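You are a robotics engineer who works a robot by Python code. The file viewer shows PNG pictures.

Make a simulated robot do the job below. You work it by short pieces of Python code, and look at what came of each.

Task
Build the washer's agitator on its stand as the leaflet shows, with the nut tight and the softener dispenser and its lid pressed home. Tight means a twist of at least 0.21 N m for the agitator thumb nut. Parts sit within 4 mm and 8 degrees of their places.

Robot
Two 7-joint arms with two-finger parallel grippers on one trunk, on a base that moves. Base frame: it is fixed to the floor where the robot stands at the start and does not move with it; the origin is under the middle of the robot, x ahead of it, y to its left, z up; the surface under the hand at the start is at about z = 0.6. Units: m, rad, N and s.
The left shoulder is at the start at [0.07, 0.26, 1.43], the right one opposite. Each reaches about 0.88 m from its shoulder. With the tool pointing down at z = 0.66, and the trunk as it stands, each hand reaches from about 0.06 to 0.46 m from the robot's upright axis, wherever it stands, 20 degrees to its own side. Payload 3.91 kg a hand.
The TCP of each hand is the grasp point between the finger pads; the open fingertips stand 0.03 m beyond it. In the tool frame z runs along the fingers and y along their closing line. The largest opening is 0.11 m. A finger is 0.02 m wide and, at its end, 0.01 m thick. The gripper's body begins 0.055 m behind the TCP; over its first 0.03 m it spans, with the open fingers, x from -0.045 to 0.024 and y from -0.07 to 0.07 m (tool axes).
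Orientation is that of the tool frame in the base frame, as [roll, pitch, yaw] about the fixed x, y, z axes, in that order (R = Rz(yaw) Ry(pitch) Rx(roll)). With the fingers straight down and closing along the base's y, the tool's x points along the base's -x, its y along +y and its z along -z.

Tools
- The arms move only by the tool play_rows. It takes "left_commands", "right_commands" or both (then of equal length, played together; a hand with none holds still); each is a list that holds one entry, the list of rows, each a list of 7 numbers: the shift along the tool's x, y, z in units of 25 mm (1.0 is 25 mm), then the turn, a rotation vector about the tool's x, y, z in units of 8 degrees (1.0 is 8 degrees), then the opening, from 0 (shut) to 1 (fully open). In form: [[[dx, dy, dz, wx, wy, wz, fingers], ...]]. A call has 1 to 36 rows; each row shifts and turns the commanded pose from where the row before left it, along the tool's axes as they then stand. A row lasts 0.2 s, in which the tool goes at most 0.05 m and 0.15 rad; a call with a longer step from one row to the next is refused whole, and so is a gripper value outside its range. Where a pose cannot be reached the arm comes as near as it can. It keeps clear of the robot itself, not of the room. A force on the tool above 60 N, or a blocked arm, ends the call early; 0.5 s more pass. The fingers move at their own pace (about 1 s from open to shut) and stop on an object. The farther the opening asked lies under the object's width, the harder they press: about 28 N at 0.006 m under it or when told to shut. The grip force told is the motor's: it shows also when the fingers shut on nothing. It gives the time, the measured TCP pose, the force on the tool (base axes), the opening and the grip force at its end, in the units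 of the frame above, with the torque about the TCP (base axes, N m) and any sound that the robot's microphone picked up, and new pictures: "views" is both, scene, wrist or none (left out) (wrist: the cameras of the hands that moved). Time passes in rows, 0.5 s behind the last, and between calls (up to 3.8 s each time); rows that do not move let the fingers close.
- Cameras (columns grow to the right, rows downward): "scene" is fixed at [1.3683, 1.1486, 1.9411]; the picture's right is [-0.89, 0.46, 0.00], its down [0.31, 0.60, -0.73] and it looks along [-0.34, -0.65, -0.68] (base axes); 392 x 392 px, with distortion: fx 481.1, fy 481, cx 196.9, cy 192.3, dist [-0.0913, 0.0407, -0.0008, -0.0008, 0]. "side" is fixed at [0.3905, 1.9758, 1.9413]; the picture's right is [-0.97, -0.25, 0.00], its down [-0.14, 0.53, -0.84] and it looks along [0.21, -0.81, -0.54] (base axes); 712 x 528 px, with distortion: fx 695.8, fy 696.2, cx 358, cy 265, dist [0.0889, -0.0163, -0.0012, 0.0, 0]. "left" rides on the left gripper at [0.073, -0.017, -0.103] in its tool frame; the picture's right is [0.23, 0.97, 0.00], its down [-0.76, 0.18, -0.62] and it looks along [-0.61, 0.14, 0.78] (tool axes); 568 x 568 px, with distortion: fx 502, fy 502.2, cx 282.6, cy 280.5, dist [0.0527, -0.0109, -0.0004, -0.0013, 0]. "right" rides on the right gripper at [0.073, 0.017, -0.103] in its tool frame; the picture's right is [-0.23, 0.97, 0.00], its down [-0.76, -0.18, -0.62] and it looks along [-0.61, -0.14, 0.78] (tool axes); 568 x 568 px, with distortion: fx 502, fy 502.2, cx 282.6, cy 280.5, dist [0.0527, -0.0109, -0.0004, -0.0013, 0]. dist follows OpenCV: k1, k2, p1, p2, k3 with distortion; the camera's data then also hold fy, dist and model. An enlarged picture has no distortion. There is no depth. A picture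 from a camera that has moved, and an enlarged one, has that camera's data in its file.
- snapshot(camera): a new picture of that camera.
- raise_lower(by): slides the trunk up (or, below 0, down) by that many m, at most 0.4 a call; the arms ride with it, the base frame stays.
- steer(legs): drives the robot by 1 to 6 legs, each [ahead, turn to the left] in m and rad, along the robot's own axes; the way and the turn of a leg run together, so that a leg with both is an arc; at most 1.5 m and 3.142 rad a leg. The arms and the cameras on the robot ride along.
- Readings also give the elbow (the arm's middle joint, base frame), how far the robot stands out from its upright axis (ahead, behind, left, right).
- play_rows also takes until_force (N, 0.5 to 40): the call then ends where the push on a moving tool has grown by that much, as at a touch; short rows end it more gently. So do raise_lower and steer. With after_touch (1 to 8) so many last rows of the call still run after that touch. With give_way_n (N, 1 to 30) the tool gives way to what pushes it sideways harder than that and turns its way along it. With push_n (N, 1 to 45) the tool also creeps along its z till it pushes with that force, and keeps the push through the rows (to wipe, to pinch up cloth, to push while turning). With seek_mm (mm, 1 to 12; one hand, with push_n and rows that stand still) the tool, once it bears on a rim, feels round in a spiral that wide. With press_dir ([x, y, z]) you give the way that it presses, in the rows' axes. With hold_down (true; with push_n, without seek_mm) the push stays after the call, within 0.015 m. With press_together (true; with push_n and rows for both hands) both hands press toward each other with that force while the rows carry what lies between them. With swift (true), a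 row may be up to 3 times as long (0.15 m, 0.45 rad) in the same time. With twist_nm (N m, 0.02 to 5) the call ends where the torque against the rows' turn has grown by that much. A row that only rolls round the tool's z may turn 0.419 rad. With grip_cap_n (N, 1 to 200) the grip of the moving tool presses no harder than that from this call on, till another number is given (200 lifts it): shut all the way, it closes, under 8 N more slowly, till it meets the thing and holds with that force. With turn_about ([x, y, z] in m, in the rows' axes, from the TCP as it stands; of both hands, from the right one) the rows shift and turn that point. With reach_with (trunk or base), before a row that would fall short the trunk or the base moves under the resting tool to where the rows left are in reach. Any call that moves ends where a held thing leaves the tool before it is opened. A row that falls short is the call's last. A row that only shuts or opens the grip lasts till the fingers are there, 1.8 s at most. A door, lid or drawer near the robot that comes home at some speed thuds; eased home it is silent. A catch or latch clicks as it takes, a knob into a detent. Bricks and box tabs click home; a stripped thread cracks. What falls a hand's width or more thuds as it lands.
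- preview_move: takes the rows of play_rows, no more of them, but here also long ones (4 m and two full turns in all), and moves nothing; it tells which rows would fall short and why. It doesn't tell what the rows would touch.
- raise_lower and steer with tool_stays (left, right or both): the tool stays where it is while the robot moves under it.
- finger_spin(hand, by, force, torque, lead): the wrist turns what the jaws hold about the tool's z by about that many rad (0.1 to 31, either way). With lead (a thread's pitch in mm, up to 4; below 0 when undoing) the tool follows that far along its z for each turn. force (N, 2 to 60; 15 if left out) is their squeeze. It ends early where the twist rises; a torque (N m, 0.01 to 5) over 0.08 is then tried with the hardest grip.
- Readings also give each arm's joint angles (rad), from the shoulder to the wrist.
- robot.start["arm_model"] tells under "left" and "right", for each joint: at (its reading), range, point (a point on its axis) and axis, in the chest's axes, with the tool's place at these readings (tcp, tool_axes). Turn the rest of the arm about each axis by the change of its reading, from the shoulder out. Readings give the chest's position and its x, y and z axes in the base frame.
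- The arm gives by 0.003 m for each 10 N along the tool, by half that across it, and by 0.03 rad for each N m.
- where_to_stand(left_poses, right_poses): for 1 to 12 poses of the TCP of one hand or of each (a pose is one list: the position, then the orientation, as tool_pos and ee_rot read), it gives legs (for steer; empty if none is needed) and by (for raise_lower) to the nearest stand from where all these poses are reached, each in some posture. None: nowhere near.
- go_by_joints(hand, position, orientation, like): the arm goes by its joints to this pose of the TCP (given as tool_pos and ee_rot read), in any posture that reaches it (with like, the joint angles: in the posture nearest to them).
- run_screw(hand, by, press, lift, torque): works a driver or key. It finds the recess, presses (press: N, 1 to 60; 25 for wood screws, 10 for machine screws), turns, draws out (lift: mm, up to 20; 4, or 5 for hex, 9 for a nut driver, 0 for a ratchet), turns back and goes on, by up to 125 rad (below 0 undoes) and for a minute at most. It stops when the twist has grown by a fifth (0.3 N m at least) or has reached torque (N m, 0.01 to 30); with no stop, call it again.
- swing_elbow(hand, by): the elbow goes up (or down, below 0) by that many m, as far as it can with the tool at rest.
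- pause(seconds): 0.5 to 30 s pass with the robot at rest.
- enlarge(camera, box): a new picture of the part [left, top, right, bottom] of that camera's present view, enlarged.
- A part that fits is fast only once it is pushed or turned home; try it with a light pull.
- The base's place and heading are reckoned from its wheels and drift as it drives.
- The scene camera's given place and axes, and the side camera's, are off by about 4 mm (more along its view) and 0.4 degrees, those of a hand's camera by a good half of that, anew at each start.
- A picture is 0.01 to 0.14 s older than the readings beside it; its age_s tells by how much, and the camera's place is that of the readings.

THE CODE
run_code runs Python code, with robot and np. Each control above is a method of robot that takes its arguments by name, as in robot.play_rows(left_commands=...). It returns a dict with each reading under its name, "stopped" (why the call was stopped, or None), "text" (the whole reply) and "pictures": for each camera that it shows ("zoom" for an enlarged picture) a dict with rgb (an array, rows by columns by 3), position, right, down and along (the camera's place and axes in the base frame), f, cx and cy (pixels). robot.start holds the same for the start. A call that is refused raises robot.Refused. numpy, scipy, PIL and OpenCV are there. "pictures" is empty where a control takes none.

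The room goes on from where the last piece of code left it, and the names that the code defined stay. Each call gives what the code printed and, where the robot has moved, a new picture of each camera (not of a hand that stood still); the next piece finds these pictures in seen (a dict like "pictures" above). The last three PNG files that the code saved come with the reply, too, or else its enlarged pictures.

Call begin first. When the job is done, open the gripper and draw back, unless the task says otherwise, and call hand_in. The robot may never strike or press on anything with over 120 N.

Request:
begin()

```text
The code runs in /workdir/runs/start0.
time_s: 0.0
left_tool_pos: [0.4826, 0.1841, 0.9242]
left_ee_rot: [3.141, 0.0, 3.141]
left_ft_force: [0.2, -0.1, 0.5]
left_torque: [0.0, 0.03, -0.02]
left_grip_width: 0.1097
left_finger_force: 0.1
left_joint angles: [0.215, -0.04, -0.178, 1.607, -0.002, -1.824, 0.183]
left_elbow: [0.1793, 0.2386, 1.0647]
right_tool_pos: [0.5247, -0.2153, 0.9244]
right_ee_rot: [-3.14, 0.0, -3.141]
right_ft_force: [0.3, -0.4, -0.7]
right_torque: [0.01, -0.02, 0.0]
right_grip_width: 0.1099
right_finger_force: 0.1
right_joint angles: [0.312, -0.044, -0.045, 1.468, -0.127, -1.784, 0.182]
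right_elbow: [0.2134, -0.2416, 1.0797]
trunk travel left (down, up): [-0.94, 0.0]
robot x, y, heading: [0.0012, 0.0009, -0.003]
stands out: [0.568, 0.284, 0.323, 0.323]
chest position: [-0.0008, 0.0016, 1.4304]
chest axes: [[1.0, 0.0, -0.0001], [0.0, 1.0, 0.0], [0.0001, 0.0, 1.0]]
at 0 s; pictures: scene, right, left, side
```

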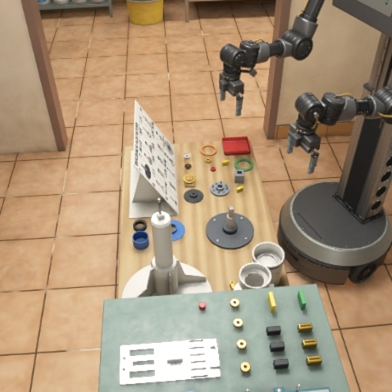

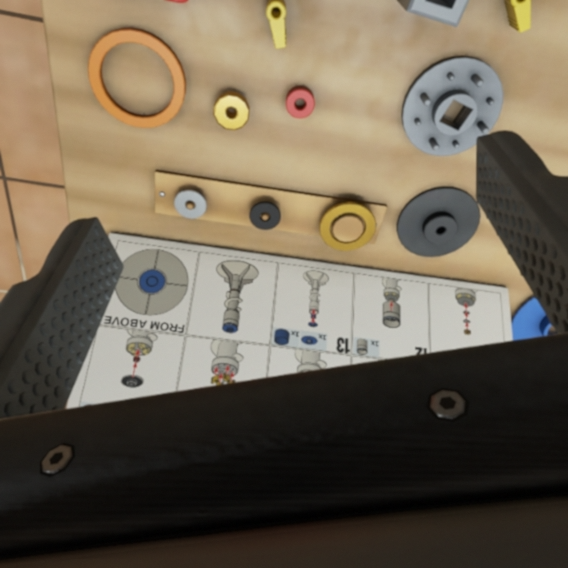

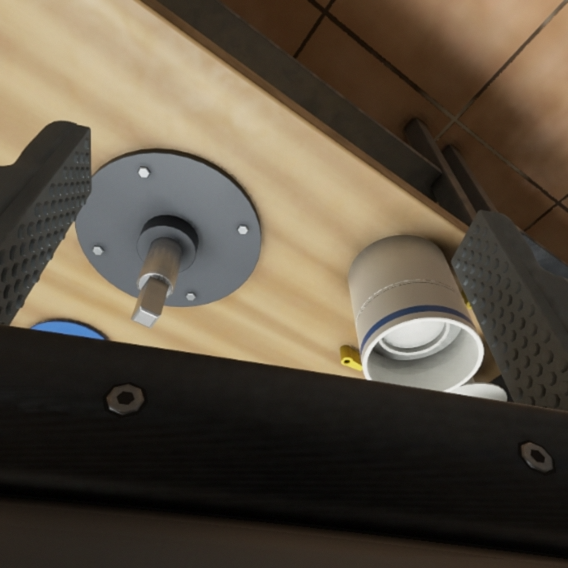

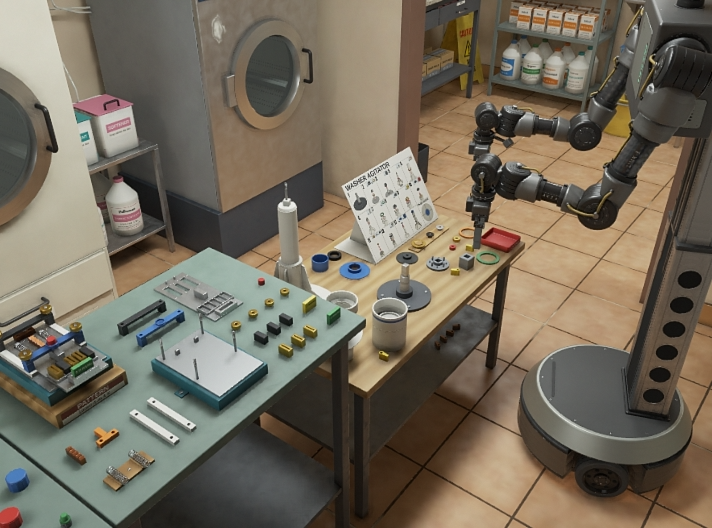

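```python
from PIL import Image
import cv2, pprint
print(robot.start.keys())
pprint.pprint({k:v for k,v in robot.start.items() if k not in('pictures','text')})
for k,v in robot.start['pictures'].items(): print(k,{a:b for a,b in v.items() if a!='rgb'})
r=robot.enlarge(camera='side',box=[335,140,445,265])
r=robot.enlarge(camera='side',box=[260,170,530,370])
r=robot.enlarge(camera='scene',box=[110,130,300,310])
```

```text
dict_keys(['stopped', 'text', 'time_s', 'left_tool_pos', 'left_ee_rot', 'left_ft_force', 'left_torque', 'left_grip_width', 'left_finger_force', 'left_joint angles', 'left_elbow', 'right_tool_pos', 'right_ee_rot', 'right_ft_force', 'right_torque', 'right_grip_width', 'right_finger_force', 'right_joint angles', 'right_elbow', 'trunk travel left (down, up)', 'robot x, y, heading', 'stands out', 'chest position', 'chest axes', 'pictures', 'arm_model'])
{'arm_model': {'left': {'at': [0.2138,
                               -0.03927,
                               -0.17767,
                               1.6071,
                               -0.00105,
                               -1.82439,
                               0.18291],
                        'axis': [[0.0, -1.0, 0.0],
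                                 [0.9772, 0.0, 0.2123],
                                 [-0.2122, 0.0393, 0.9764],
                                 [-0.1809, -0.9835, 0.0003],
                                 [-0.2468, 0.0456, 0.968],
                                 [-0.182, -0.9833, 0.0],
                                 [-0.0001, 0.0, 1.0]],
                        'point': [[0.0698, 0.1878, 0.0001],
                                  [0.0698, 0.2602, 0.0001],
                                  [0.0939, 0.2557, -0.1108],
                                  [0.1799, 0.2398, -0.3627],
                                  [0.4084, 0.1978, -0.3345],
                                  [0.4822, 0.1841, -0.315],
                                  [0.4822, 0.1841, -0.37]],
                        'range': [[-1.15192, 2.96706],
                                  [-0.40143, 2.56563],
                                  [-2.56563, 2.56563],
                                  [0.03491, 2.51327],
                                  [-1.46608, 1.46608],
                                  [-2.00713, 2.00713],
                                  [-3.00197, 3.00197]],
                        'slides': [False,
                                   False,
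                                   False,
                                   False,
                                   False,
                                   False,
                                   False],
                        'tcp': [0.4823, 0.1841, -0.505],
                        'tool_axes': [[-1.0, 0.0001, -0.0001],
                                      [0.0001, 1.0, 0.0],
                                      [0.0001, 0.0, -1.0]]},
               'right': {'at': [0.31259,
                                -0.04328,
                                -0.0459,
                                1.46817,
                                -0.12811,
                                -1.78425,
                                0.18204],
                         'axis': [[0.0, -1.0, 0.0],
                                  [-0.9515, 0.0, -0.3077],
                                  [0.3074, 0.0433, -0.9506],
                                  [0.0569, -0.998, -0.027],
                                  [0.2086, 0.0384, -0.9773],
                                  [0.1812, -0.9835, 0.0],
                                  [0.0002, 0.0, -1.0]],
                         'point': [[0.0698, -0.1878, 0.0001],
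                                   [0.0698, -0.2601, 0.0001],
                                   [0.1047, -0.2552, -0.1078],
                                   [0.2156, -0.2423, -0.35],
                                   [0.4486, -0.2295, -0.3315],
                                   [0.5231, -0.2158, -0.3151],
                                   [0.5232, -0.2158, -0.3701]],
                         'range': [[-1.15192, 2.96706],
                                   [-0.40143, 2.56563],
                                   [-2.56563, 2.56563],
                                   [0.03491, 2.51327],
                                   [-1.46608, 1.46608],
                                   [-2.00713, 2.00713],
                                   [-3.00197, 3.00197]],
                         'slides': [False,
                                    False,
                                    False,
                                    False,
                                    False,
                                    False,
                                    False],
                         'tcp': [0.5232, -0.2158, -0.5051],
                         'tool_axes': [[-1.0, -0.0001, -0.0002],
                                       [-0.0001, 1.0, 0.0],
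                                       [0.0002, 0.0, -1.0]]}},
 'chest axes': [[1.0, 0.0, -0.0001], [0.0, 1.0, 0.0], [0.0001, 0.0, 1.0]],
 'chest position': [-0.0008, 0.0016, 1.4304],
 'left_ee_rot': [3.141, 0.0, 3.141],
 'left_elbow': [0.1793, 0.2386, 1.0647],
 'left_finger_force': 0.1,
 'left_ft_force': [0.2, -0.1, 0.5],
 'left_grip_width': 0.1097,
 'left_joint angles': [0.215, -0.04, -0.178, 1.607, -0.002, -1.824, 0.183],
 'left_tool_pos': [0.4826, 0.1841, 0.9242],
 'left_torque': [0.0, 0.03, -0.02],
 'right_ee_rot': [-3.14, 0.0, -3.141],
 'right_elbow': [0.2134, -0.2416, 1.0797],
 'right_finger_force': 0.1,
 'right_ft_force': [0.3, -0.4, -0.7],
 'right_grip_width': 0.1099,
 'right_joint angles': [0.312, -0.044, -0.045, 1.468, -0.127, -1.784, 0.182],
 'right_tool_pos': [0.5247, -0.2153, 0.9244],
 'right_torque': [0.01, -0.02, 0.0],
 'robot x, y, heading': [0.0012, 0.0009, -0.003],
 'stands out': [0.568, 0.284, 0.323, 0.323],
 'stopped': None,
 'time_s': 0.0,
 'trunk travel left (down, up)': [-0.94, 0.0]}
scene {'position': array([1.3683, 1.1486, 1.9411]), 'right': array([-0.888 ,  0.4599,  0.    ]), 'down': array([ 0.3131,  0.6046, -0.7324]), 'along': array([-0.3368, -0.6504, -0.6809]), 'f': 481.1, 'cx': 196.9, 'cy': 192.3, 'fy': 481.0, 'dist': array([-0.0913,  0.0407, -0.0008, -0.0008,  0.    ]), 'model': 'radial', 'age_s': 0.081}
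right {'position': array([ 0.449 , -0.1981,  1.0267]), 'right': array([2.267e-01, 9.740e-01, 6.000e-04]), 'down': array([ 0.762 , -0.1777,  0.6229]), 'along': array([ 0.6067, -0.1407, -0.7824]), 'f': 502.0, 'cx': 282.6, 'cy': 280.5, 'fy': 502.2, 'dist': array([ 0.0527, -0.0109, -0.0004, -0.0013,  0.    ]), 'model': 'radial', 'age_s': 0.047}
left {'position': array([0.4096, 0.1674, 1.0275]), 'right': array([-2.270e-01,  9.739e-01,  8.000e-04]), 'down': array([0.7618, 0.1771, 0.6231]), 'along': array([ 0.6067,  0.142 , -0.7822]), 'f': 502.0, 'cx': 282.6, 'cy': 280.5, 'fy': 502.2, 'dist': array([ 0.0527, -0.0109, -0.0004, -0.0013,  0.    ]), 'model': 'radial', 'age_s': 0.032}
side {'position': array([0.3905, 1.9758, 1.9413]), 'right': array([-0.9681, -0.2505,  0.    ]), 'down': array([-0.1358,  0.525 , -0.8402]), 'along': array([ 0.2104, -0.8134, -0.5423]), 'f': 695.8, 'cx': 358.0, 'cy': 265.0, 'fy': 696.2, 'dist': array([ 0.0889, -0.0163, -0.0012,  0.    ,  0.    ]), 'model': 'radial', 'age_s': 0.068}
at 0 s; pictures: 002_zoom.png, 003_zoom.png, 004_zoom.png
```

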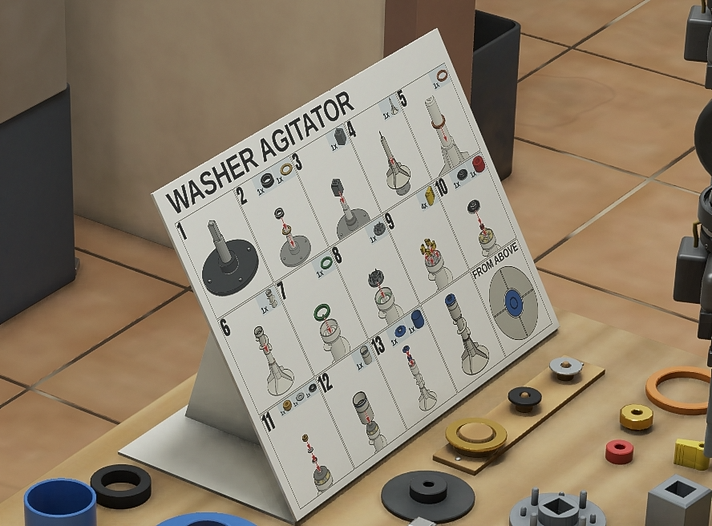

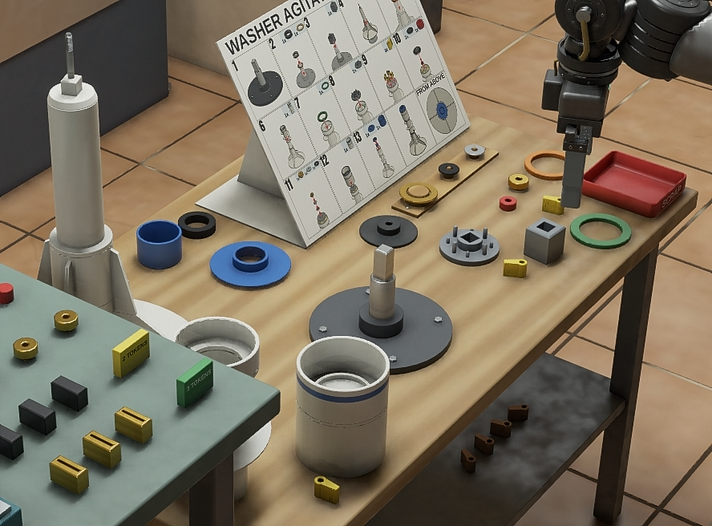

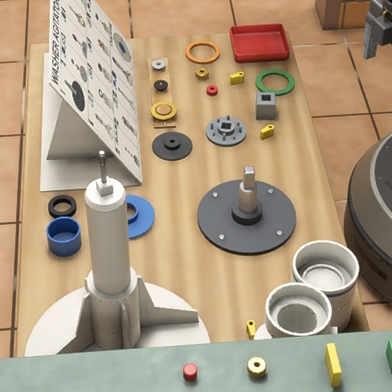

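```python
import os
print(os.getcwd(), os.listdir('.'))
open('lib.py','w').write('''
import numpy as np, cv2
from PIL import Image
from scipy.spatial.transform import Rotation as Rot
np.set_printoptions(precision=4,suppress=True,linewidth=160)
def R_of(rpy): return Rot.from_euler('xyz',rpy).as_matrix()
def rpy_of(R): return Rot.from_matrix(R).as_euler('xyz')
def Rz(a): return Rot.from_euler('z',a).as_matrix()
def Ry(a): return Rot.from_euler('y',a).as_matrix()
def Rx(a): return Rot.from_euler('x',a).as_matrix()
D=np.pi/180
R0=np.array([[-1,0,0],[0,1,0],[0,0,-1.]])
def Rdown(yaw=0,tilt=0):
    # yaw about world z (deg); tilt: fingers lean forward (deg)
    return Rz(yaw*D)@Ry(-tilt*D)@R0
def K_of(p): return np.array([[p['f'],0,p['cx']],[0,p.get('fy',p['f']),p['cy']],[0,0,1.]])
def dist_of(p):
    d=p.get('dist',None)
    return np.zeros(5) if d is None else np.array(d,float)
def Rc(p):
    M=np.array([p['right'],p['down'],p['along']],float).T
    U,S,Vt=np.linalg.svd(M); return U@Vt
def ray(p,uv):
    n=cv2.undistortPoints(np.array(uv,float).reshape(-1,1,2),K_of(p),dist_of(p)).reshape(-1,2)
    d=(Rc(p)@np.c_[n,np.ones(len(n))].T).T
    d/=np.linalg.norm(d,axis=1)[:,None]
    return d if np.ndim(uv)>1 else d[0]
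def onz(p,uv,z):
    d=ray(p,uv); o=np.array(p['position'],float)
    t=(z-o[2])/d[...,2]
    return o+d*np.array(t)[...,None]
def proj(p,X):
    X=np.array(X,float); Xc=(X.reshape(-1,3)-np.array(p['position']))@Rc(p)
    uv,_=cv2.projectPoints(Xc,np.zeros(3),np.zeros(3),K_of(p),dist_of(p))
    uv=uv.reshape(-1,2)
    return uv if X.ndim>1 else uv[0]
def tri(obs):
    A=np.zeros((3,3));b=np.zeros(3);L=[]
    for p,uv in obs:
        d=ray(p,uv);o=np.array(p['position']);M=np.eye(3)-np.outer(d,d);A+=M;b+=M@o;L.append((M,o))
    X=np.linalg.solve(A,b)
    return X,[round(float(np.linalg.norm(M@(X-o))),4) for M,o in L]
def save(img,name,scale=1):
    im=Image.fromarray(np.asarray(img).astype(np.uint8))
    if scale!=1: im=im.resize((int(im.width*scale),int(im.height*scale)),Image.LANCZOS)
    im.save(name)
''')
exec(open('lib.py').read())
S0=robot.start['pictures']
r=robot.enlarge(camera='side',box=[340,170,400,215]); print({a:b for a,b in r['pictures']['zoom'].items() if a!='rgb'}, r['pictures']['zoom']['rgb'].shape)
r=robot.enlarge(camera='right',box=[80,200,380,420])
r=robot.enlarge(camera='right',box=[260,200,560,420])
```

```text
/workdir/runs/start0 ['now.json', '.link', '.new', '.mark', '.shown', 'printed.txt', 'pics']
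{'position': array([0.3905, 1.9758, 1.9413]), 'right': array([-0.9681, -0.2505,  0.    ]), 'down': array([-0.1358,  0.525 , -0.8402]), 'along': array([ 0.2104, -0.8134, -0.5423]), 'f': 8168.0, 'cx': 214.9, 'cy': 1112.2, 'age_s': 0.068} (526, 712, 3)
at 0 s; pictures: 005_zoom.png, 006_zoom.png, 007_zoom.png
```

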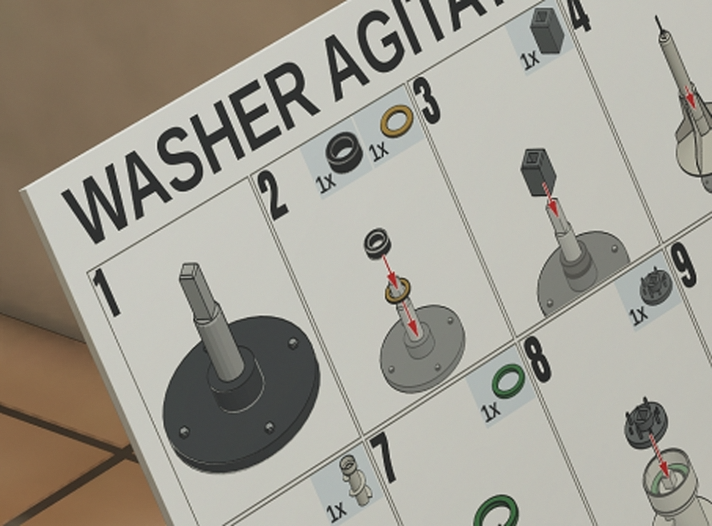

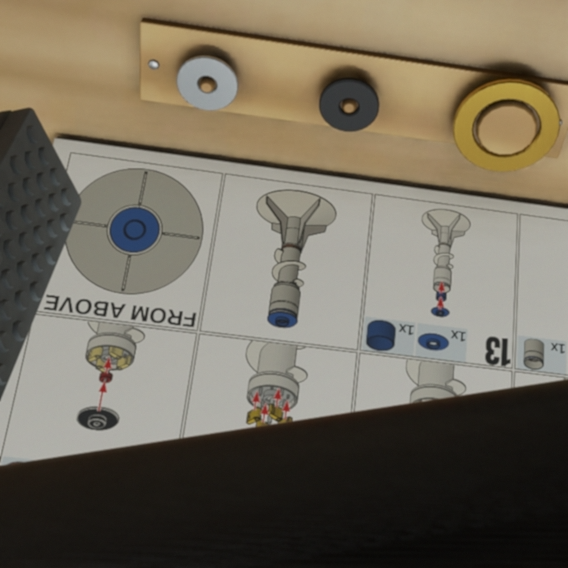

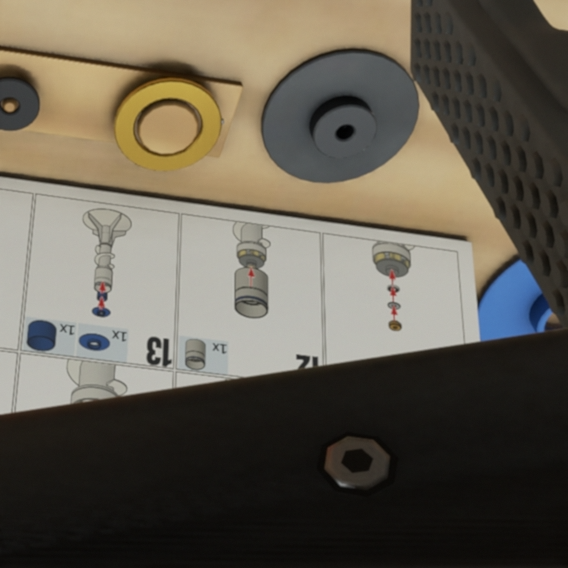

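```python
open('lib2.py','w').write('''
ST={}
GR={'left':1.0,'right':1.0}
def upd(r):
    for k,v in r.items():
        if k not in('pictures','text'): ST[k]=v
    return r
def pose(h): return np.array(ST[h+'_tool_pos'],float),R_of(ST[h+'_ee_rot'])
def rep(h,r=None,tag=''):
    print(tag,h,'t',ST['time_s'],'p',ST[h+'_tool_pos'],'rpy',np.round(np.array(ST[h+'_ee_rot'])/D,1),'F',ST[h+'_ft_force'],'T',ST[h+'_torque'],'w',ST[h+'_grip_width'],'gf',ST[h+'_finger_force'],'stop',ST.get('stopped'))
    if r is not None:
        known=set(r.keys())
        for l in r['text'].split('\\n'):
            if l.split(':')[0] not in known or l.startswith('sound'): print('   >',l)
def mkrows(p,R,way,g,step=0.03,astep=0.12):
    rows=[]
    for w in way:
        p2=np.array(w[0],float) if w[0] is not None else p; R2=w[1] if len(w)>1 and w[1] is not None else R
        gg=w[2] if len(w)>2 and w[2] is not None else g
        st=w[3] if len(w)>3 else step
        rv=Rot.from_matrix(R.T@R2).as_rotvec()
        n=max(1,int(np.ceil(np.linalg.norm(p2-p)/st-1e-6)),int(np.ceil(np.linalg.norm(rv)/astep-1e-6)))
        dR=Rot.from_rotvec(rv/n).as_matrix(); dp=(p2-p)/n
        for i in range(n):
            rows.append([float(x) for x in list(R.T@dp/0.025)+list(rv/n/(8*D))+[gg]])
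            R=R@dR
        p=p2;R=R2;g=gg
    return rows
def play(h,rows,views='none',quiet=False,**kw):
    r=None
    for i in range(0,len(rows),36):
        r=upd(robot.play_rows(**{h+'_commands':[rows[i:i+36]]},views=views,**kw))
        GR[h]=rows[i:i+36][-1][6]
        if r['stopped']: break
    if not quiet or r['stopped']: rep(h,r)
    return r
def path(h,way,g=None,step=0.03,astep=0.12,hold=0,**kw):
    p,R=pose(h)
    g=GR[h] if g is None else g
    rows=mkrows(p,R,way,g,step,astep)
    rows+=[[0,0,0,0,0,0,rows[-1][6]]]*hold
    return play(h,rows,**kw)
def move(h,p2=None,R2=None,g=None,**kw): return path(h,[(p2,R2)],g=g,**kw)
def rel(h,d,**kw): return move(h,pose(h)[0]+np.array(d,float),**kw)
def grip(h,w,n=2,**kw):
    return play(h,[[0,0,0,0,0,0,float(np.clip(w/0.11,0,1))]]*n,**kw)
def prev(h,way,step=0.05):
    p,R=pose(h)
    r=robot.preview_move(**{h+'_commands':[mkrows(p,R,way,GR[h],step=1,astep=1)]})
    print(r['text']); return r
def snap(c): 
    r=robot.snapshot(camera=c); return r['pictures'][c]
def zoom(c,box):
    r=robot.enlarge(camera=c,box=[int(round(b)) for b in box]); return r['pictures']['zoom']
''')
exec(open('lib2.py').read())
upd(robot.start)
r=move('right',[0.53,-0.19,0.93],Rdown(0,28))
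print(r['text'])
```

```text
right t 1.6 p [0.5279, -0.1897, 0.9293] rpy [180.   28.1 179.8] F [-0.3, -0.1, 0.1] T [-0.02, -0.03, 0.02] w 0.1099 gf 0.0 stop None
time_s: 1.6
left_tool_pos: [0.4827, 0.1838, 0.9242]
left_ee_rot: [3.141, 0.0, 3.141]
left_ft_force: [0.2, -0.3, 1.0]
left_torque: [-0.01, 0.0, -0.02]
left_grip_width: 0.1097
left_finger_force: 0.0
left_joint angles: [0.215, -0.04, -0.178, 1.606, -0.002, -1.824, 0.183]
left_elbow: [0.1793, 0.2386, 1.0647]
right_tool_pos: [0.5279, -0.1897, 0.9293]
right_ee_rot: [3.141, 0.491, 3.138]
right_ft_force: [-0.3, -0.1, 0.1]
right_torque: [-0.02, -0.03, 0.02]
right_grip_width: 0.1099
right_finger_force: 0.0
right_joint angles: [0.141, 0.143, -0.374, 1.707, 0.002, -1.332, 0.4]
right_elbow: [0.1519, -0.3032, 1.0611]
right joints allow a turn about the tool's z of: [1.571, -5.934]
trunk travel left (down, up): [-0.94, 0.0]
robot x, y, heading: [0.0012, 0.0009, -0.003]
stands out: [0.552, 0.284, 0.323, 0.369]
chest position: [-0.0009, 0.0013, 1.4304]
chest axes: [[1.0, 0.0, -0.0001], [0.0, 1.0, 0.0002], [0.0001, -0.0002, 1.0]]
at 2 s; pictures: scene, right, side
```

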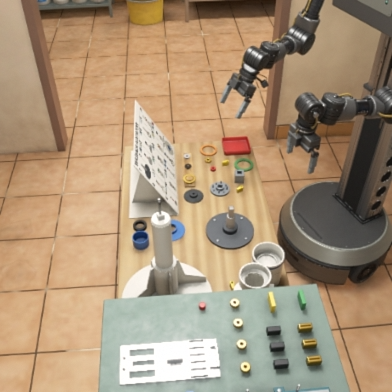

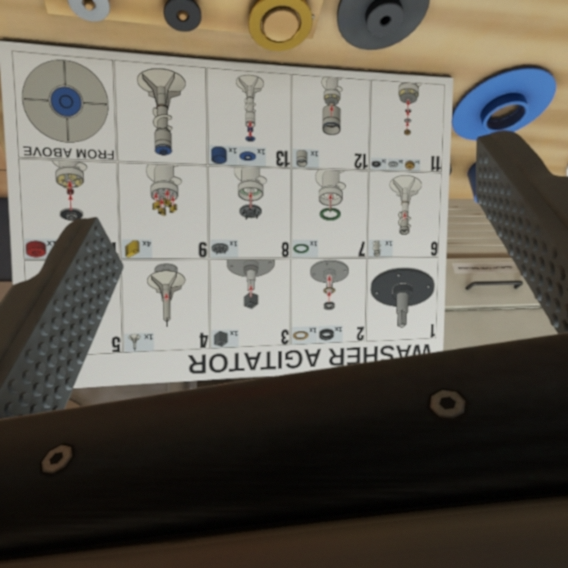

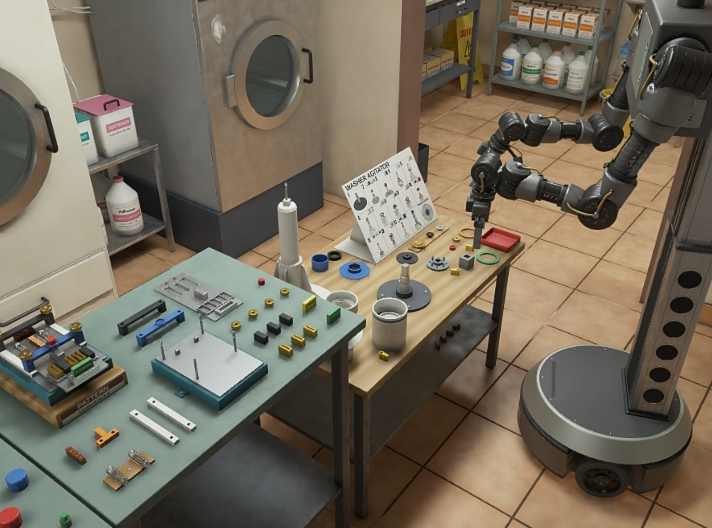

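```python
def zrot(c,box,name):
    z=zoom(c,box); return z['rgb'][::-1,::-1]
a=zrot('right',[350,245,455,350],''); b=zrot('right',[275,248,380,353],''); c=zrot('right',[195,250,300,355],''); d=zrot('right',[110,253,215,358],'')
save(np.vstack([np.hstack([a,b]),np.hstack([c,d])]),'l1.png')
a=zrot('right',[355,162,460,267],''); b=zrot('right',[280,160,385,265],''); c=zrot('right',[198,158,303,263],''); d=zrot('right',[110,158,215,263],'')
save(np.vstack([np.hstack([a,b]),np.hstack([c,d])]),'l2.png')
a=zrot('right',[15,158,120,263],''); b=zrot('right',[355,72,460,177],''); c=zrot('right',[280,68,385,173],''); d=zrot('right',[198,66,303,171],'')
save(np.vstack([np.hstack([a,b]),np.hstack([c,d])]),'l3.png')
```

```text
at 2 s; pictures: l1.png, l2.png, l3.png
```

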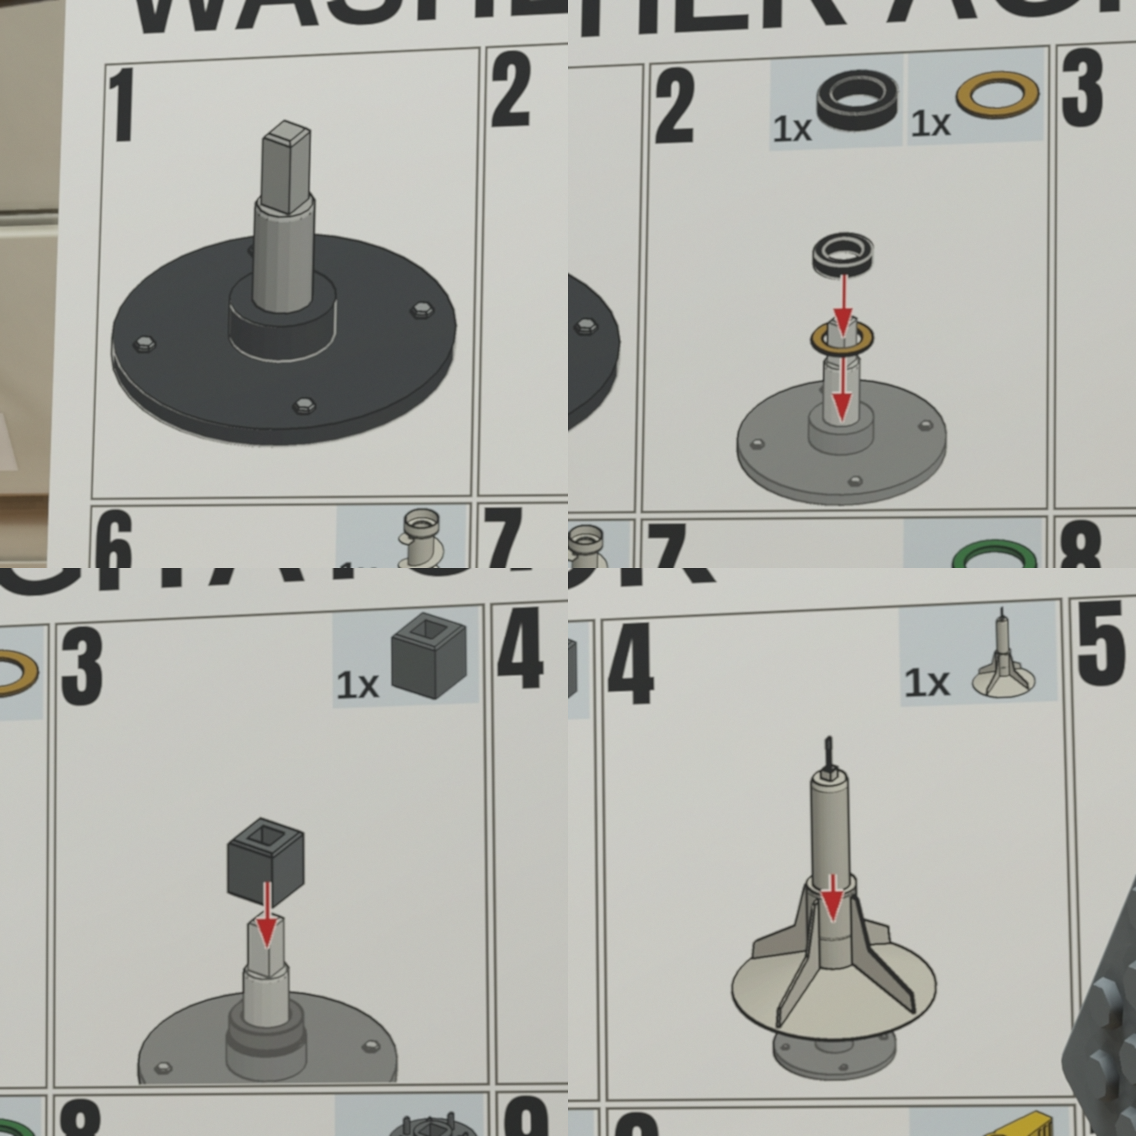

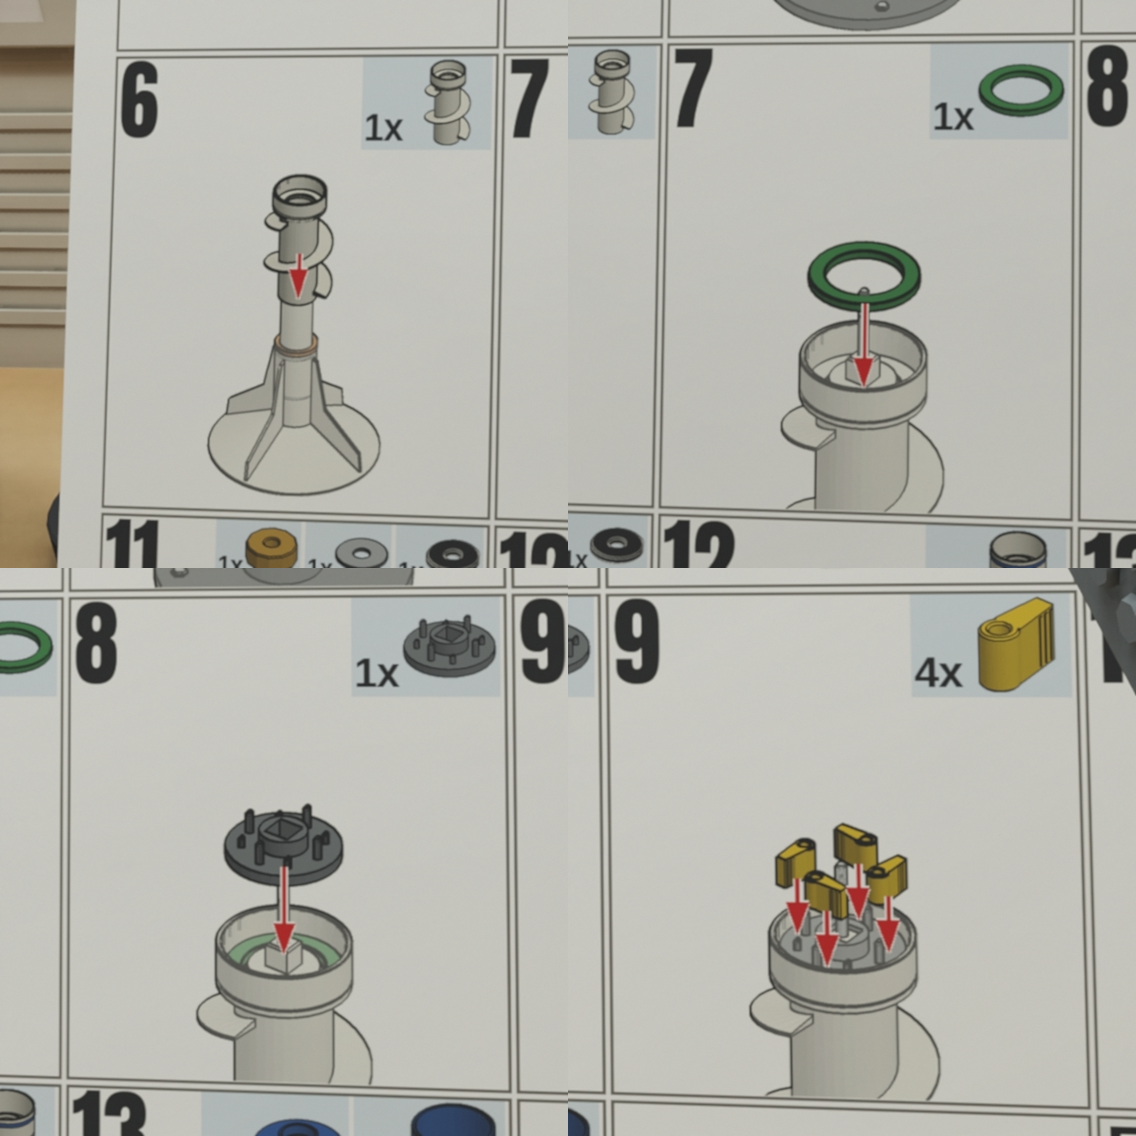

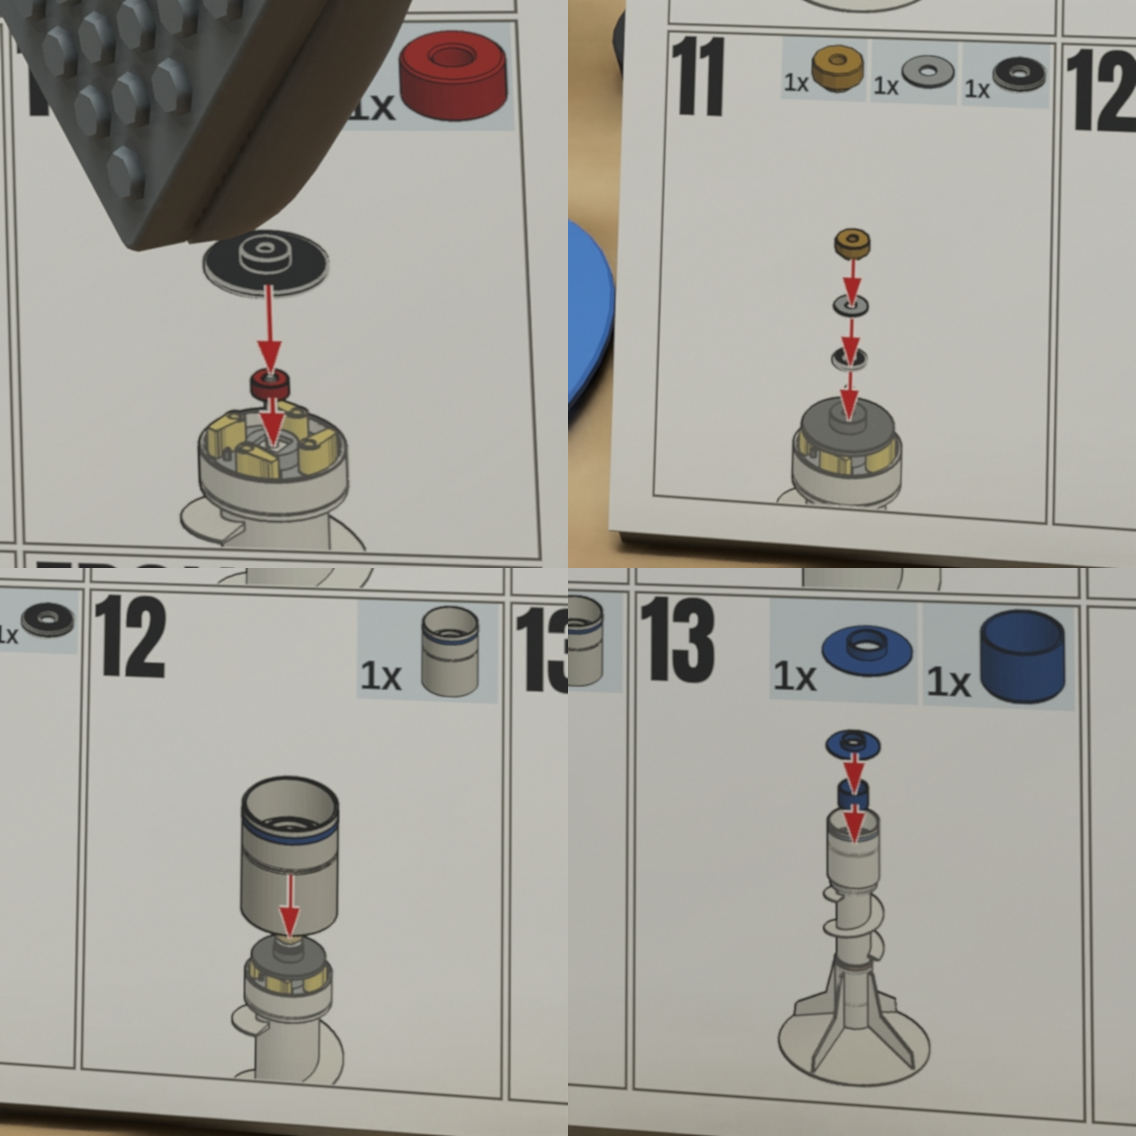

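```python
r=move('right',[0.54,-0.30,0.93],Rdown(0,30),views='wrist')
p=r['pictures']['right']
save(p['rgb'][::-1,::-1],'l0.png',1.5)
```

```text
right t 2.9 p [0.5416, -0.3, 0.9309] rpy [179.8  29.8 180. ] F [0.0, -0.3, -0.3] T [0.0, -0.04, -0.02] w 0.1099 gf 0.0 stop None
at 3 s; pictures: scene, right, side, l0.png
```

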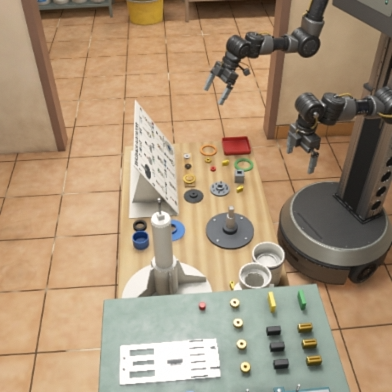

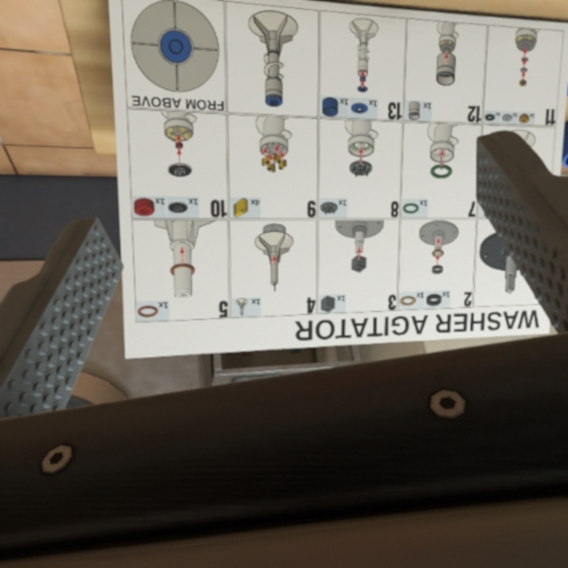

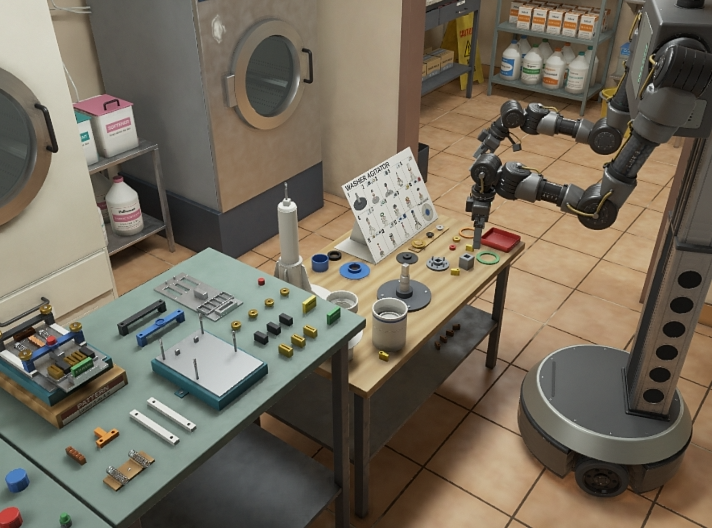

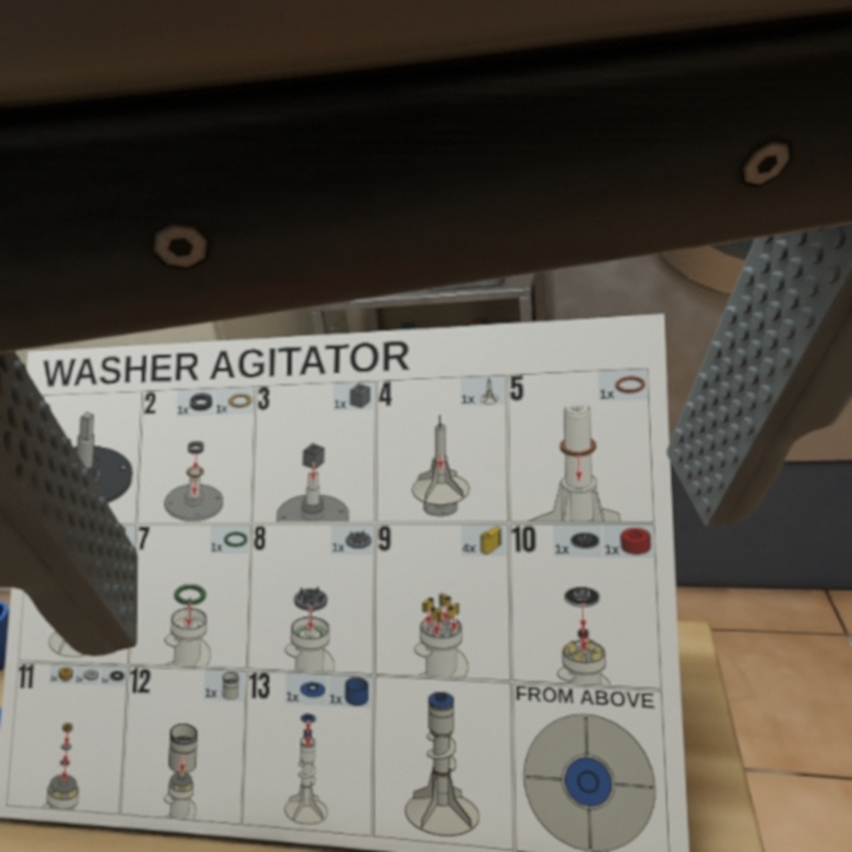

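```python
a=zrot('right',[128,215,238,325],''); b=zrot('right',[122,110,232,220],''); c=zrot('right',[218,5,328,115],''); d=zrot('right',[120,0,230,110],'')
save(np.vstack([np.hstack([a,b]),np.hstack([c,d])]),'l1.png')
a=zrot('right',[245,125,300,180],''); b=zrot('right',[152,105,207,160],''); c=zrot('right',[228,190,263,225],''); d=zrot('right',[478,95,548,135],'')
save(np.hstack([a,b]),'l2.png')
save(c,'l3.png')
```

```text
at 3 s; pictures: l1.png, l2.png, l3.png
```

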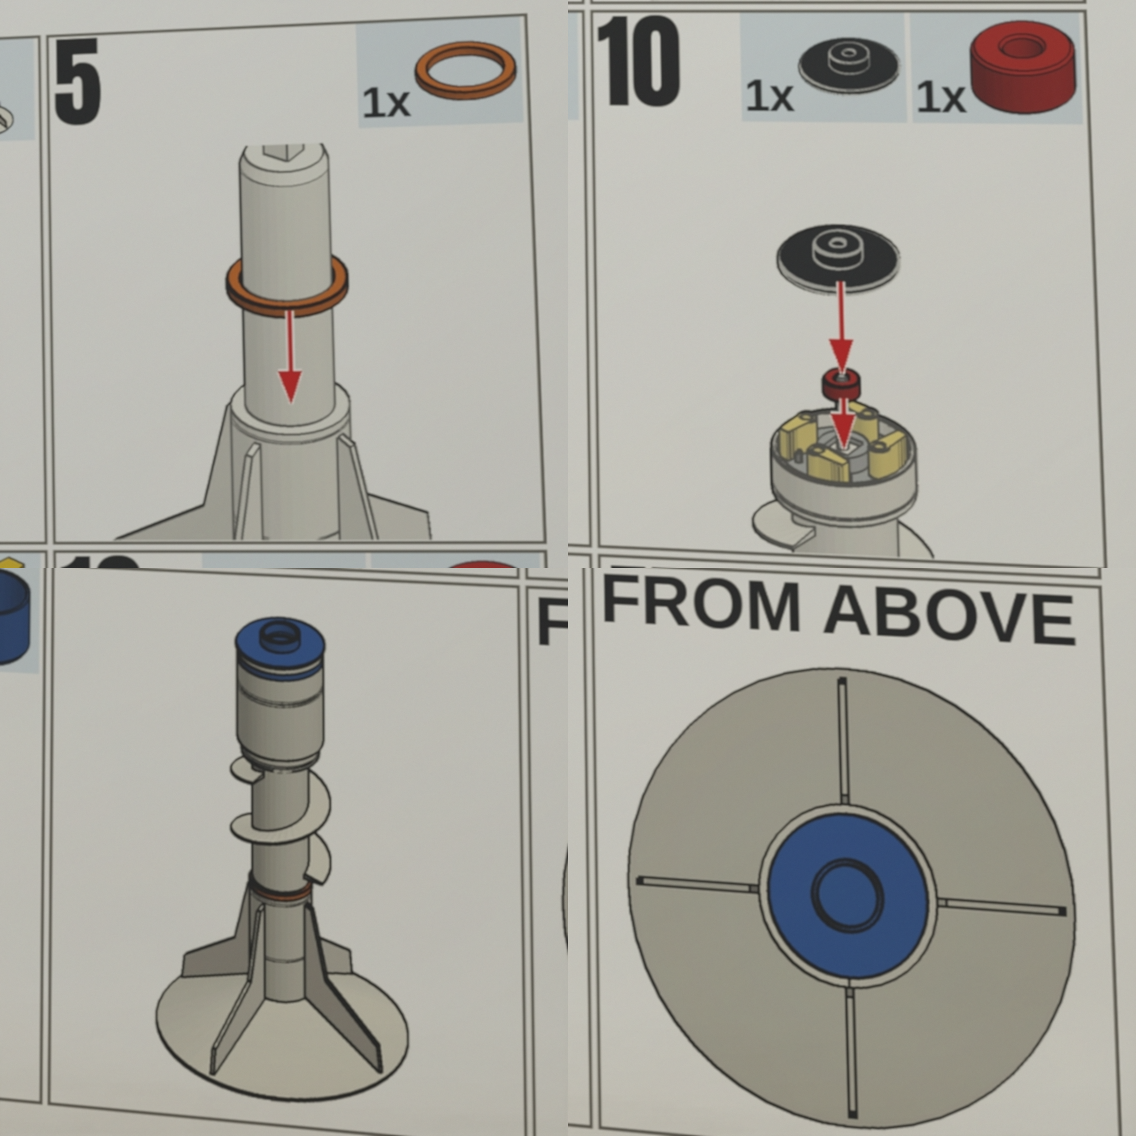

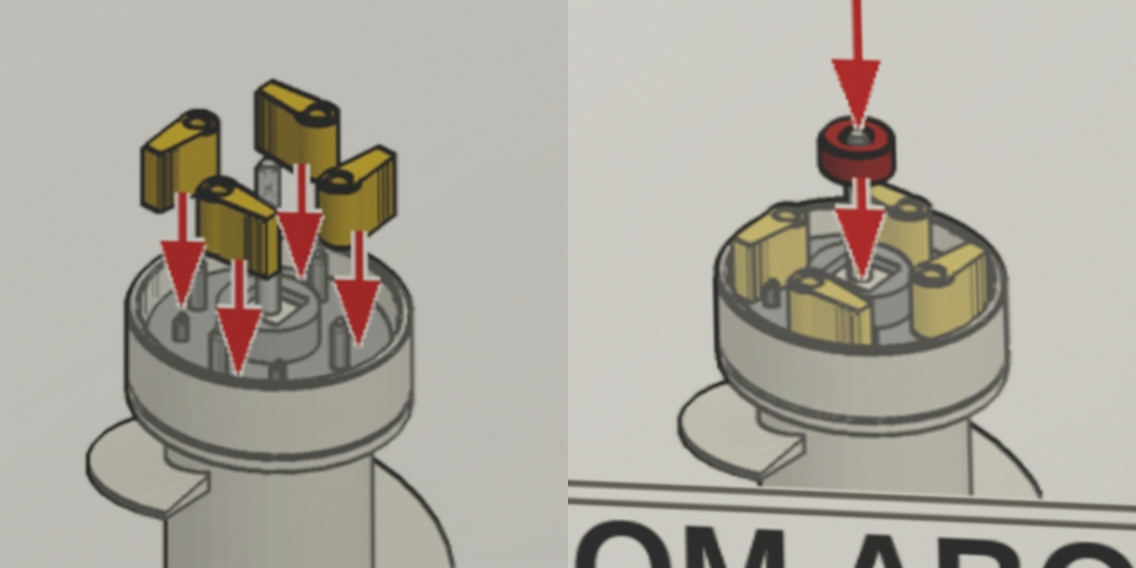

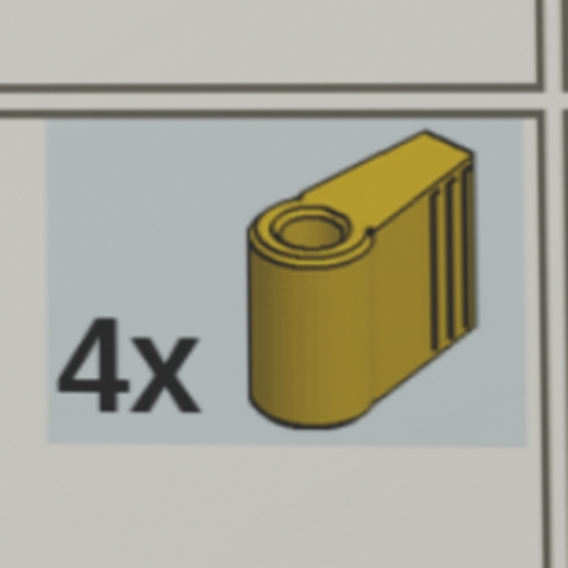

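```python
sc,sd=S0['scene'],S0['side']
print('stud top',tri([(sc,(160,199)),(sd,(285.5,183))]))
print('shaft top',tri([(sc,(231,208)),(sd,(405.5,264)),(S0['left'],(145,318))]))
print('green table corner',tri([(sc,(317,286)),(sd,(366,318))]))
print('green table corner2',tri([(sc,(104,299)),(sd,(209,247))]))
print('dispenser top',tri([(sc,(268,255)),(sd,(390,308)),(S0['left'],(422,352))]))
print('auger top',tri([(sc,(254.5,275)),(sd,(342,299))]))
print('red',tri([(sc,(213,169)),(sd,(452.5,246)),(S0['right'],(300,102))]))
print('nut',tri([(sc,(208,160)),(sd,(456.5,238)),(S0['right'],(231,112))]))
print('leaflet top',tri([(sc,(136,101)),(sd,(409,147))]),tri([(sc,(131,145)),(sd,(341,186))]))
for n,uv in dict(t1=(526,243),t2=(363,390),t3=(440,208)).items(): print(n,onz(sd,uv,0.6))
z1=zoom('side',[300,270,420,370]); z2=zoom('scene',[200,230,300,310])
```

```text
stud top (array([1.0359, 0.2949, 1.0661]), [0.0031, 0.0031])
shaft top (array([0.7054, 0.124 , 0.7338]), [0.0041, 0.0074, 0.0047])
green table corner (array([0.723 , 0.6114, 0.8752]), [0.0005, 0.0005])
green table corner2 (array([1.2511, 0.388 , 0.8749]), [0.0026, 0.0026])
dispenser top (array([0.7032, 0.3607, 0.7256]), [0.0039, 0.0096, 0.0071])
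auger top (array([0.8263, 0.4659, 0.8161]), [0.001, 0.001])
red (array([ 0.5926, -0.213 ,  0.621 ]), [0.0058, 0.0085, 0.0047])
nut (array([ 0.586 , -0.2687,  0.6258]), [0.0053, 0.0083, 0.0043])
leaflet top (array([ 0.8183, -0.4506,  0.888 ]), [0.0023, 0.0023]) (array([ 0.9737, -0.1152,  0.9018]), [0.0373, 0.0373])
t1 [ 0.3441 -0.338   0.6   ]
t2 [0.7374 0.5796 0.6   ]
t3 [ 0.6954 -0.5324  0.6   ]
at 3 s; pictures: 032_zoom.png, 033_zoom.png
```

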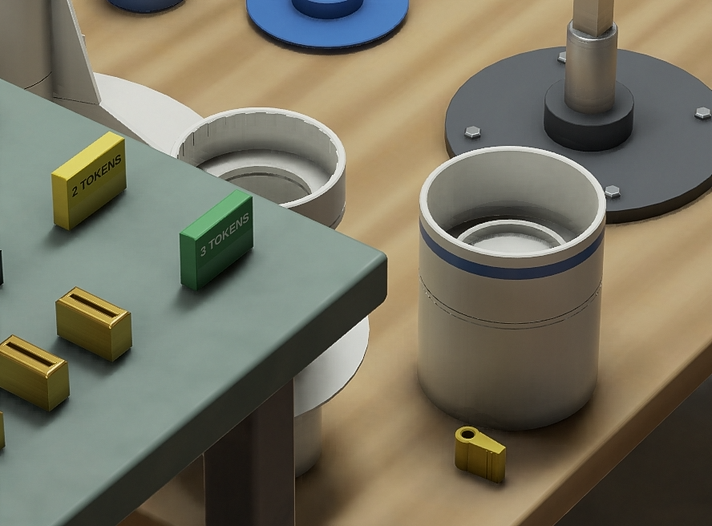

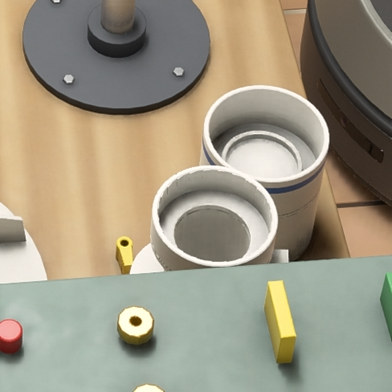

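```python
open('lib3.py','w').write('''
from scipy.optimize import least_squares
AM=robot.start['arm_model']
def rotm(a,t):
    K=np.array([[0,-a[2],a[1]],[a[2],0,-a[0]],[-a[1],a[0],0]])
    return np.eye(3)+np.sin(t)*K+(1-np.cos(t))*K@K
AX={h:[np.array(a)/np.linalg.norm(a) for a in AM[h]['axis']] for h in AM}
PT={h:np.array(AM[h]['point']) for h in AM}
def fk(h,q,jac=False):
    m=AM[h]; R=np.eye(3); t=np.zeros(3); pts=[];axs=[]
    for i in range(7):
        pts.append(R@PT[h][i]+t); axs.append(R@AX[h][i])
        Ri=rotm(AX[h][i],q[i]-m['at'][i]); ti=PT[h][i]-Ri@PT[h][i]
        t=R@ti+t; R=R@Ri
    p=R@np.array(m['tcp'])+t; Rt=R@np.array(m['tool_axes']).T
    if jac:
        J=np.array([np.r_[np.cross(axs[i],p-pts[i]),axs[i]] for i in range(7)]).T
        return p,Rt,pts,J
    return p,Rt,pts
def ik(h,p,R,q0,n=60,margin=0.04):
    rg=np.array(AM[h]['range']); q=np.clip(np.array(q0,float),rg[:,0]+margin,rg[:,1]-margin)
    mid=rg.mean(1); half=(rg[:,1]-rg[:,0])/2
    for it in range(n):
        pp,RR,_,J=fk(h,q,True)
        e=np.r_[p-pp,0.3*Rot.from_matrix(R@RR.T).as_rotvec()]
        J[3:]*=0.3
        Ji=J.T@np.linalg.inv(J@J.T+1e-4*np.eye(6))
        s=(q-mid)/half
        dq=Ji@e+(np.eye(7)-Ji@J)@(-0.3*s**7)*(it<n-10)
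        dq*=min(1,0.4/(np.abs(dq).max()+1e-9))
        q=np.clip(q+dq,rg[:,0]+margin,rg[:,1]-margin)
    pp,RR,pts=fk(h,q)
    return q,np.linalg.norm(p-pp)+0.3*Rot.from_matrix(R@RR.T).magnitude(),pts
''')
exec(open('lib3.py').read())
print(fk('right',ST['right_joint angles'])[0]+ST['chest position'],ST['right_tool_pos'])
# survey with right hand
SV=[]
r=move('right',[0.52,-0.19,0.93],Rdown(-20,-15),views='wrist'); SV.append(r['pictures']['right'])
r=move('left',[0.60,0.26,1.0],Rdown(0,0),views='wrist'); SV.append(r['pictures']['left'])
```

```text
[ 0.54   -0.3     0.9318] [0.5416, -0.3, 0.9309]
 right t 4.9 p [0.5184, -0.1905, 0.9307] rpy [-179.6  -14.8  160.1] F [0.0, -0.3, 1.3] T [-0.02, 0.01, 0.03] w 0.1099 gf 0.1 stop None
 left t 7.3 p [0.5986, 0.2616, 1.0001] rpy [-180.    -0.1  180. ] F [0.4, 0.1, -1.1] T [0.01, 0.01, 0.04] w 0.1097 gf 0.1 stop None
at 7 s; pictures: scene, right, left, side
```

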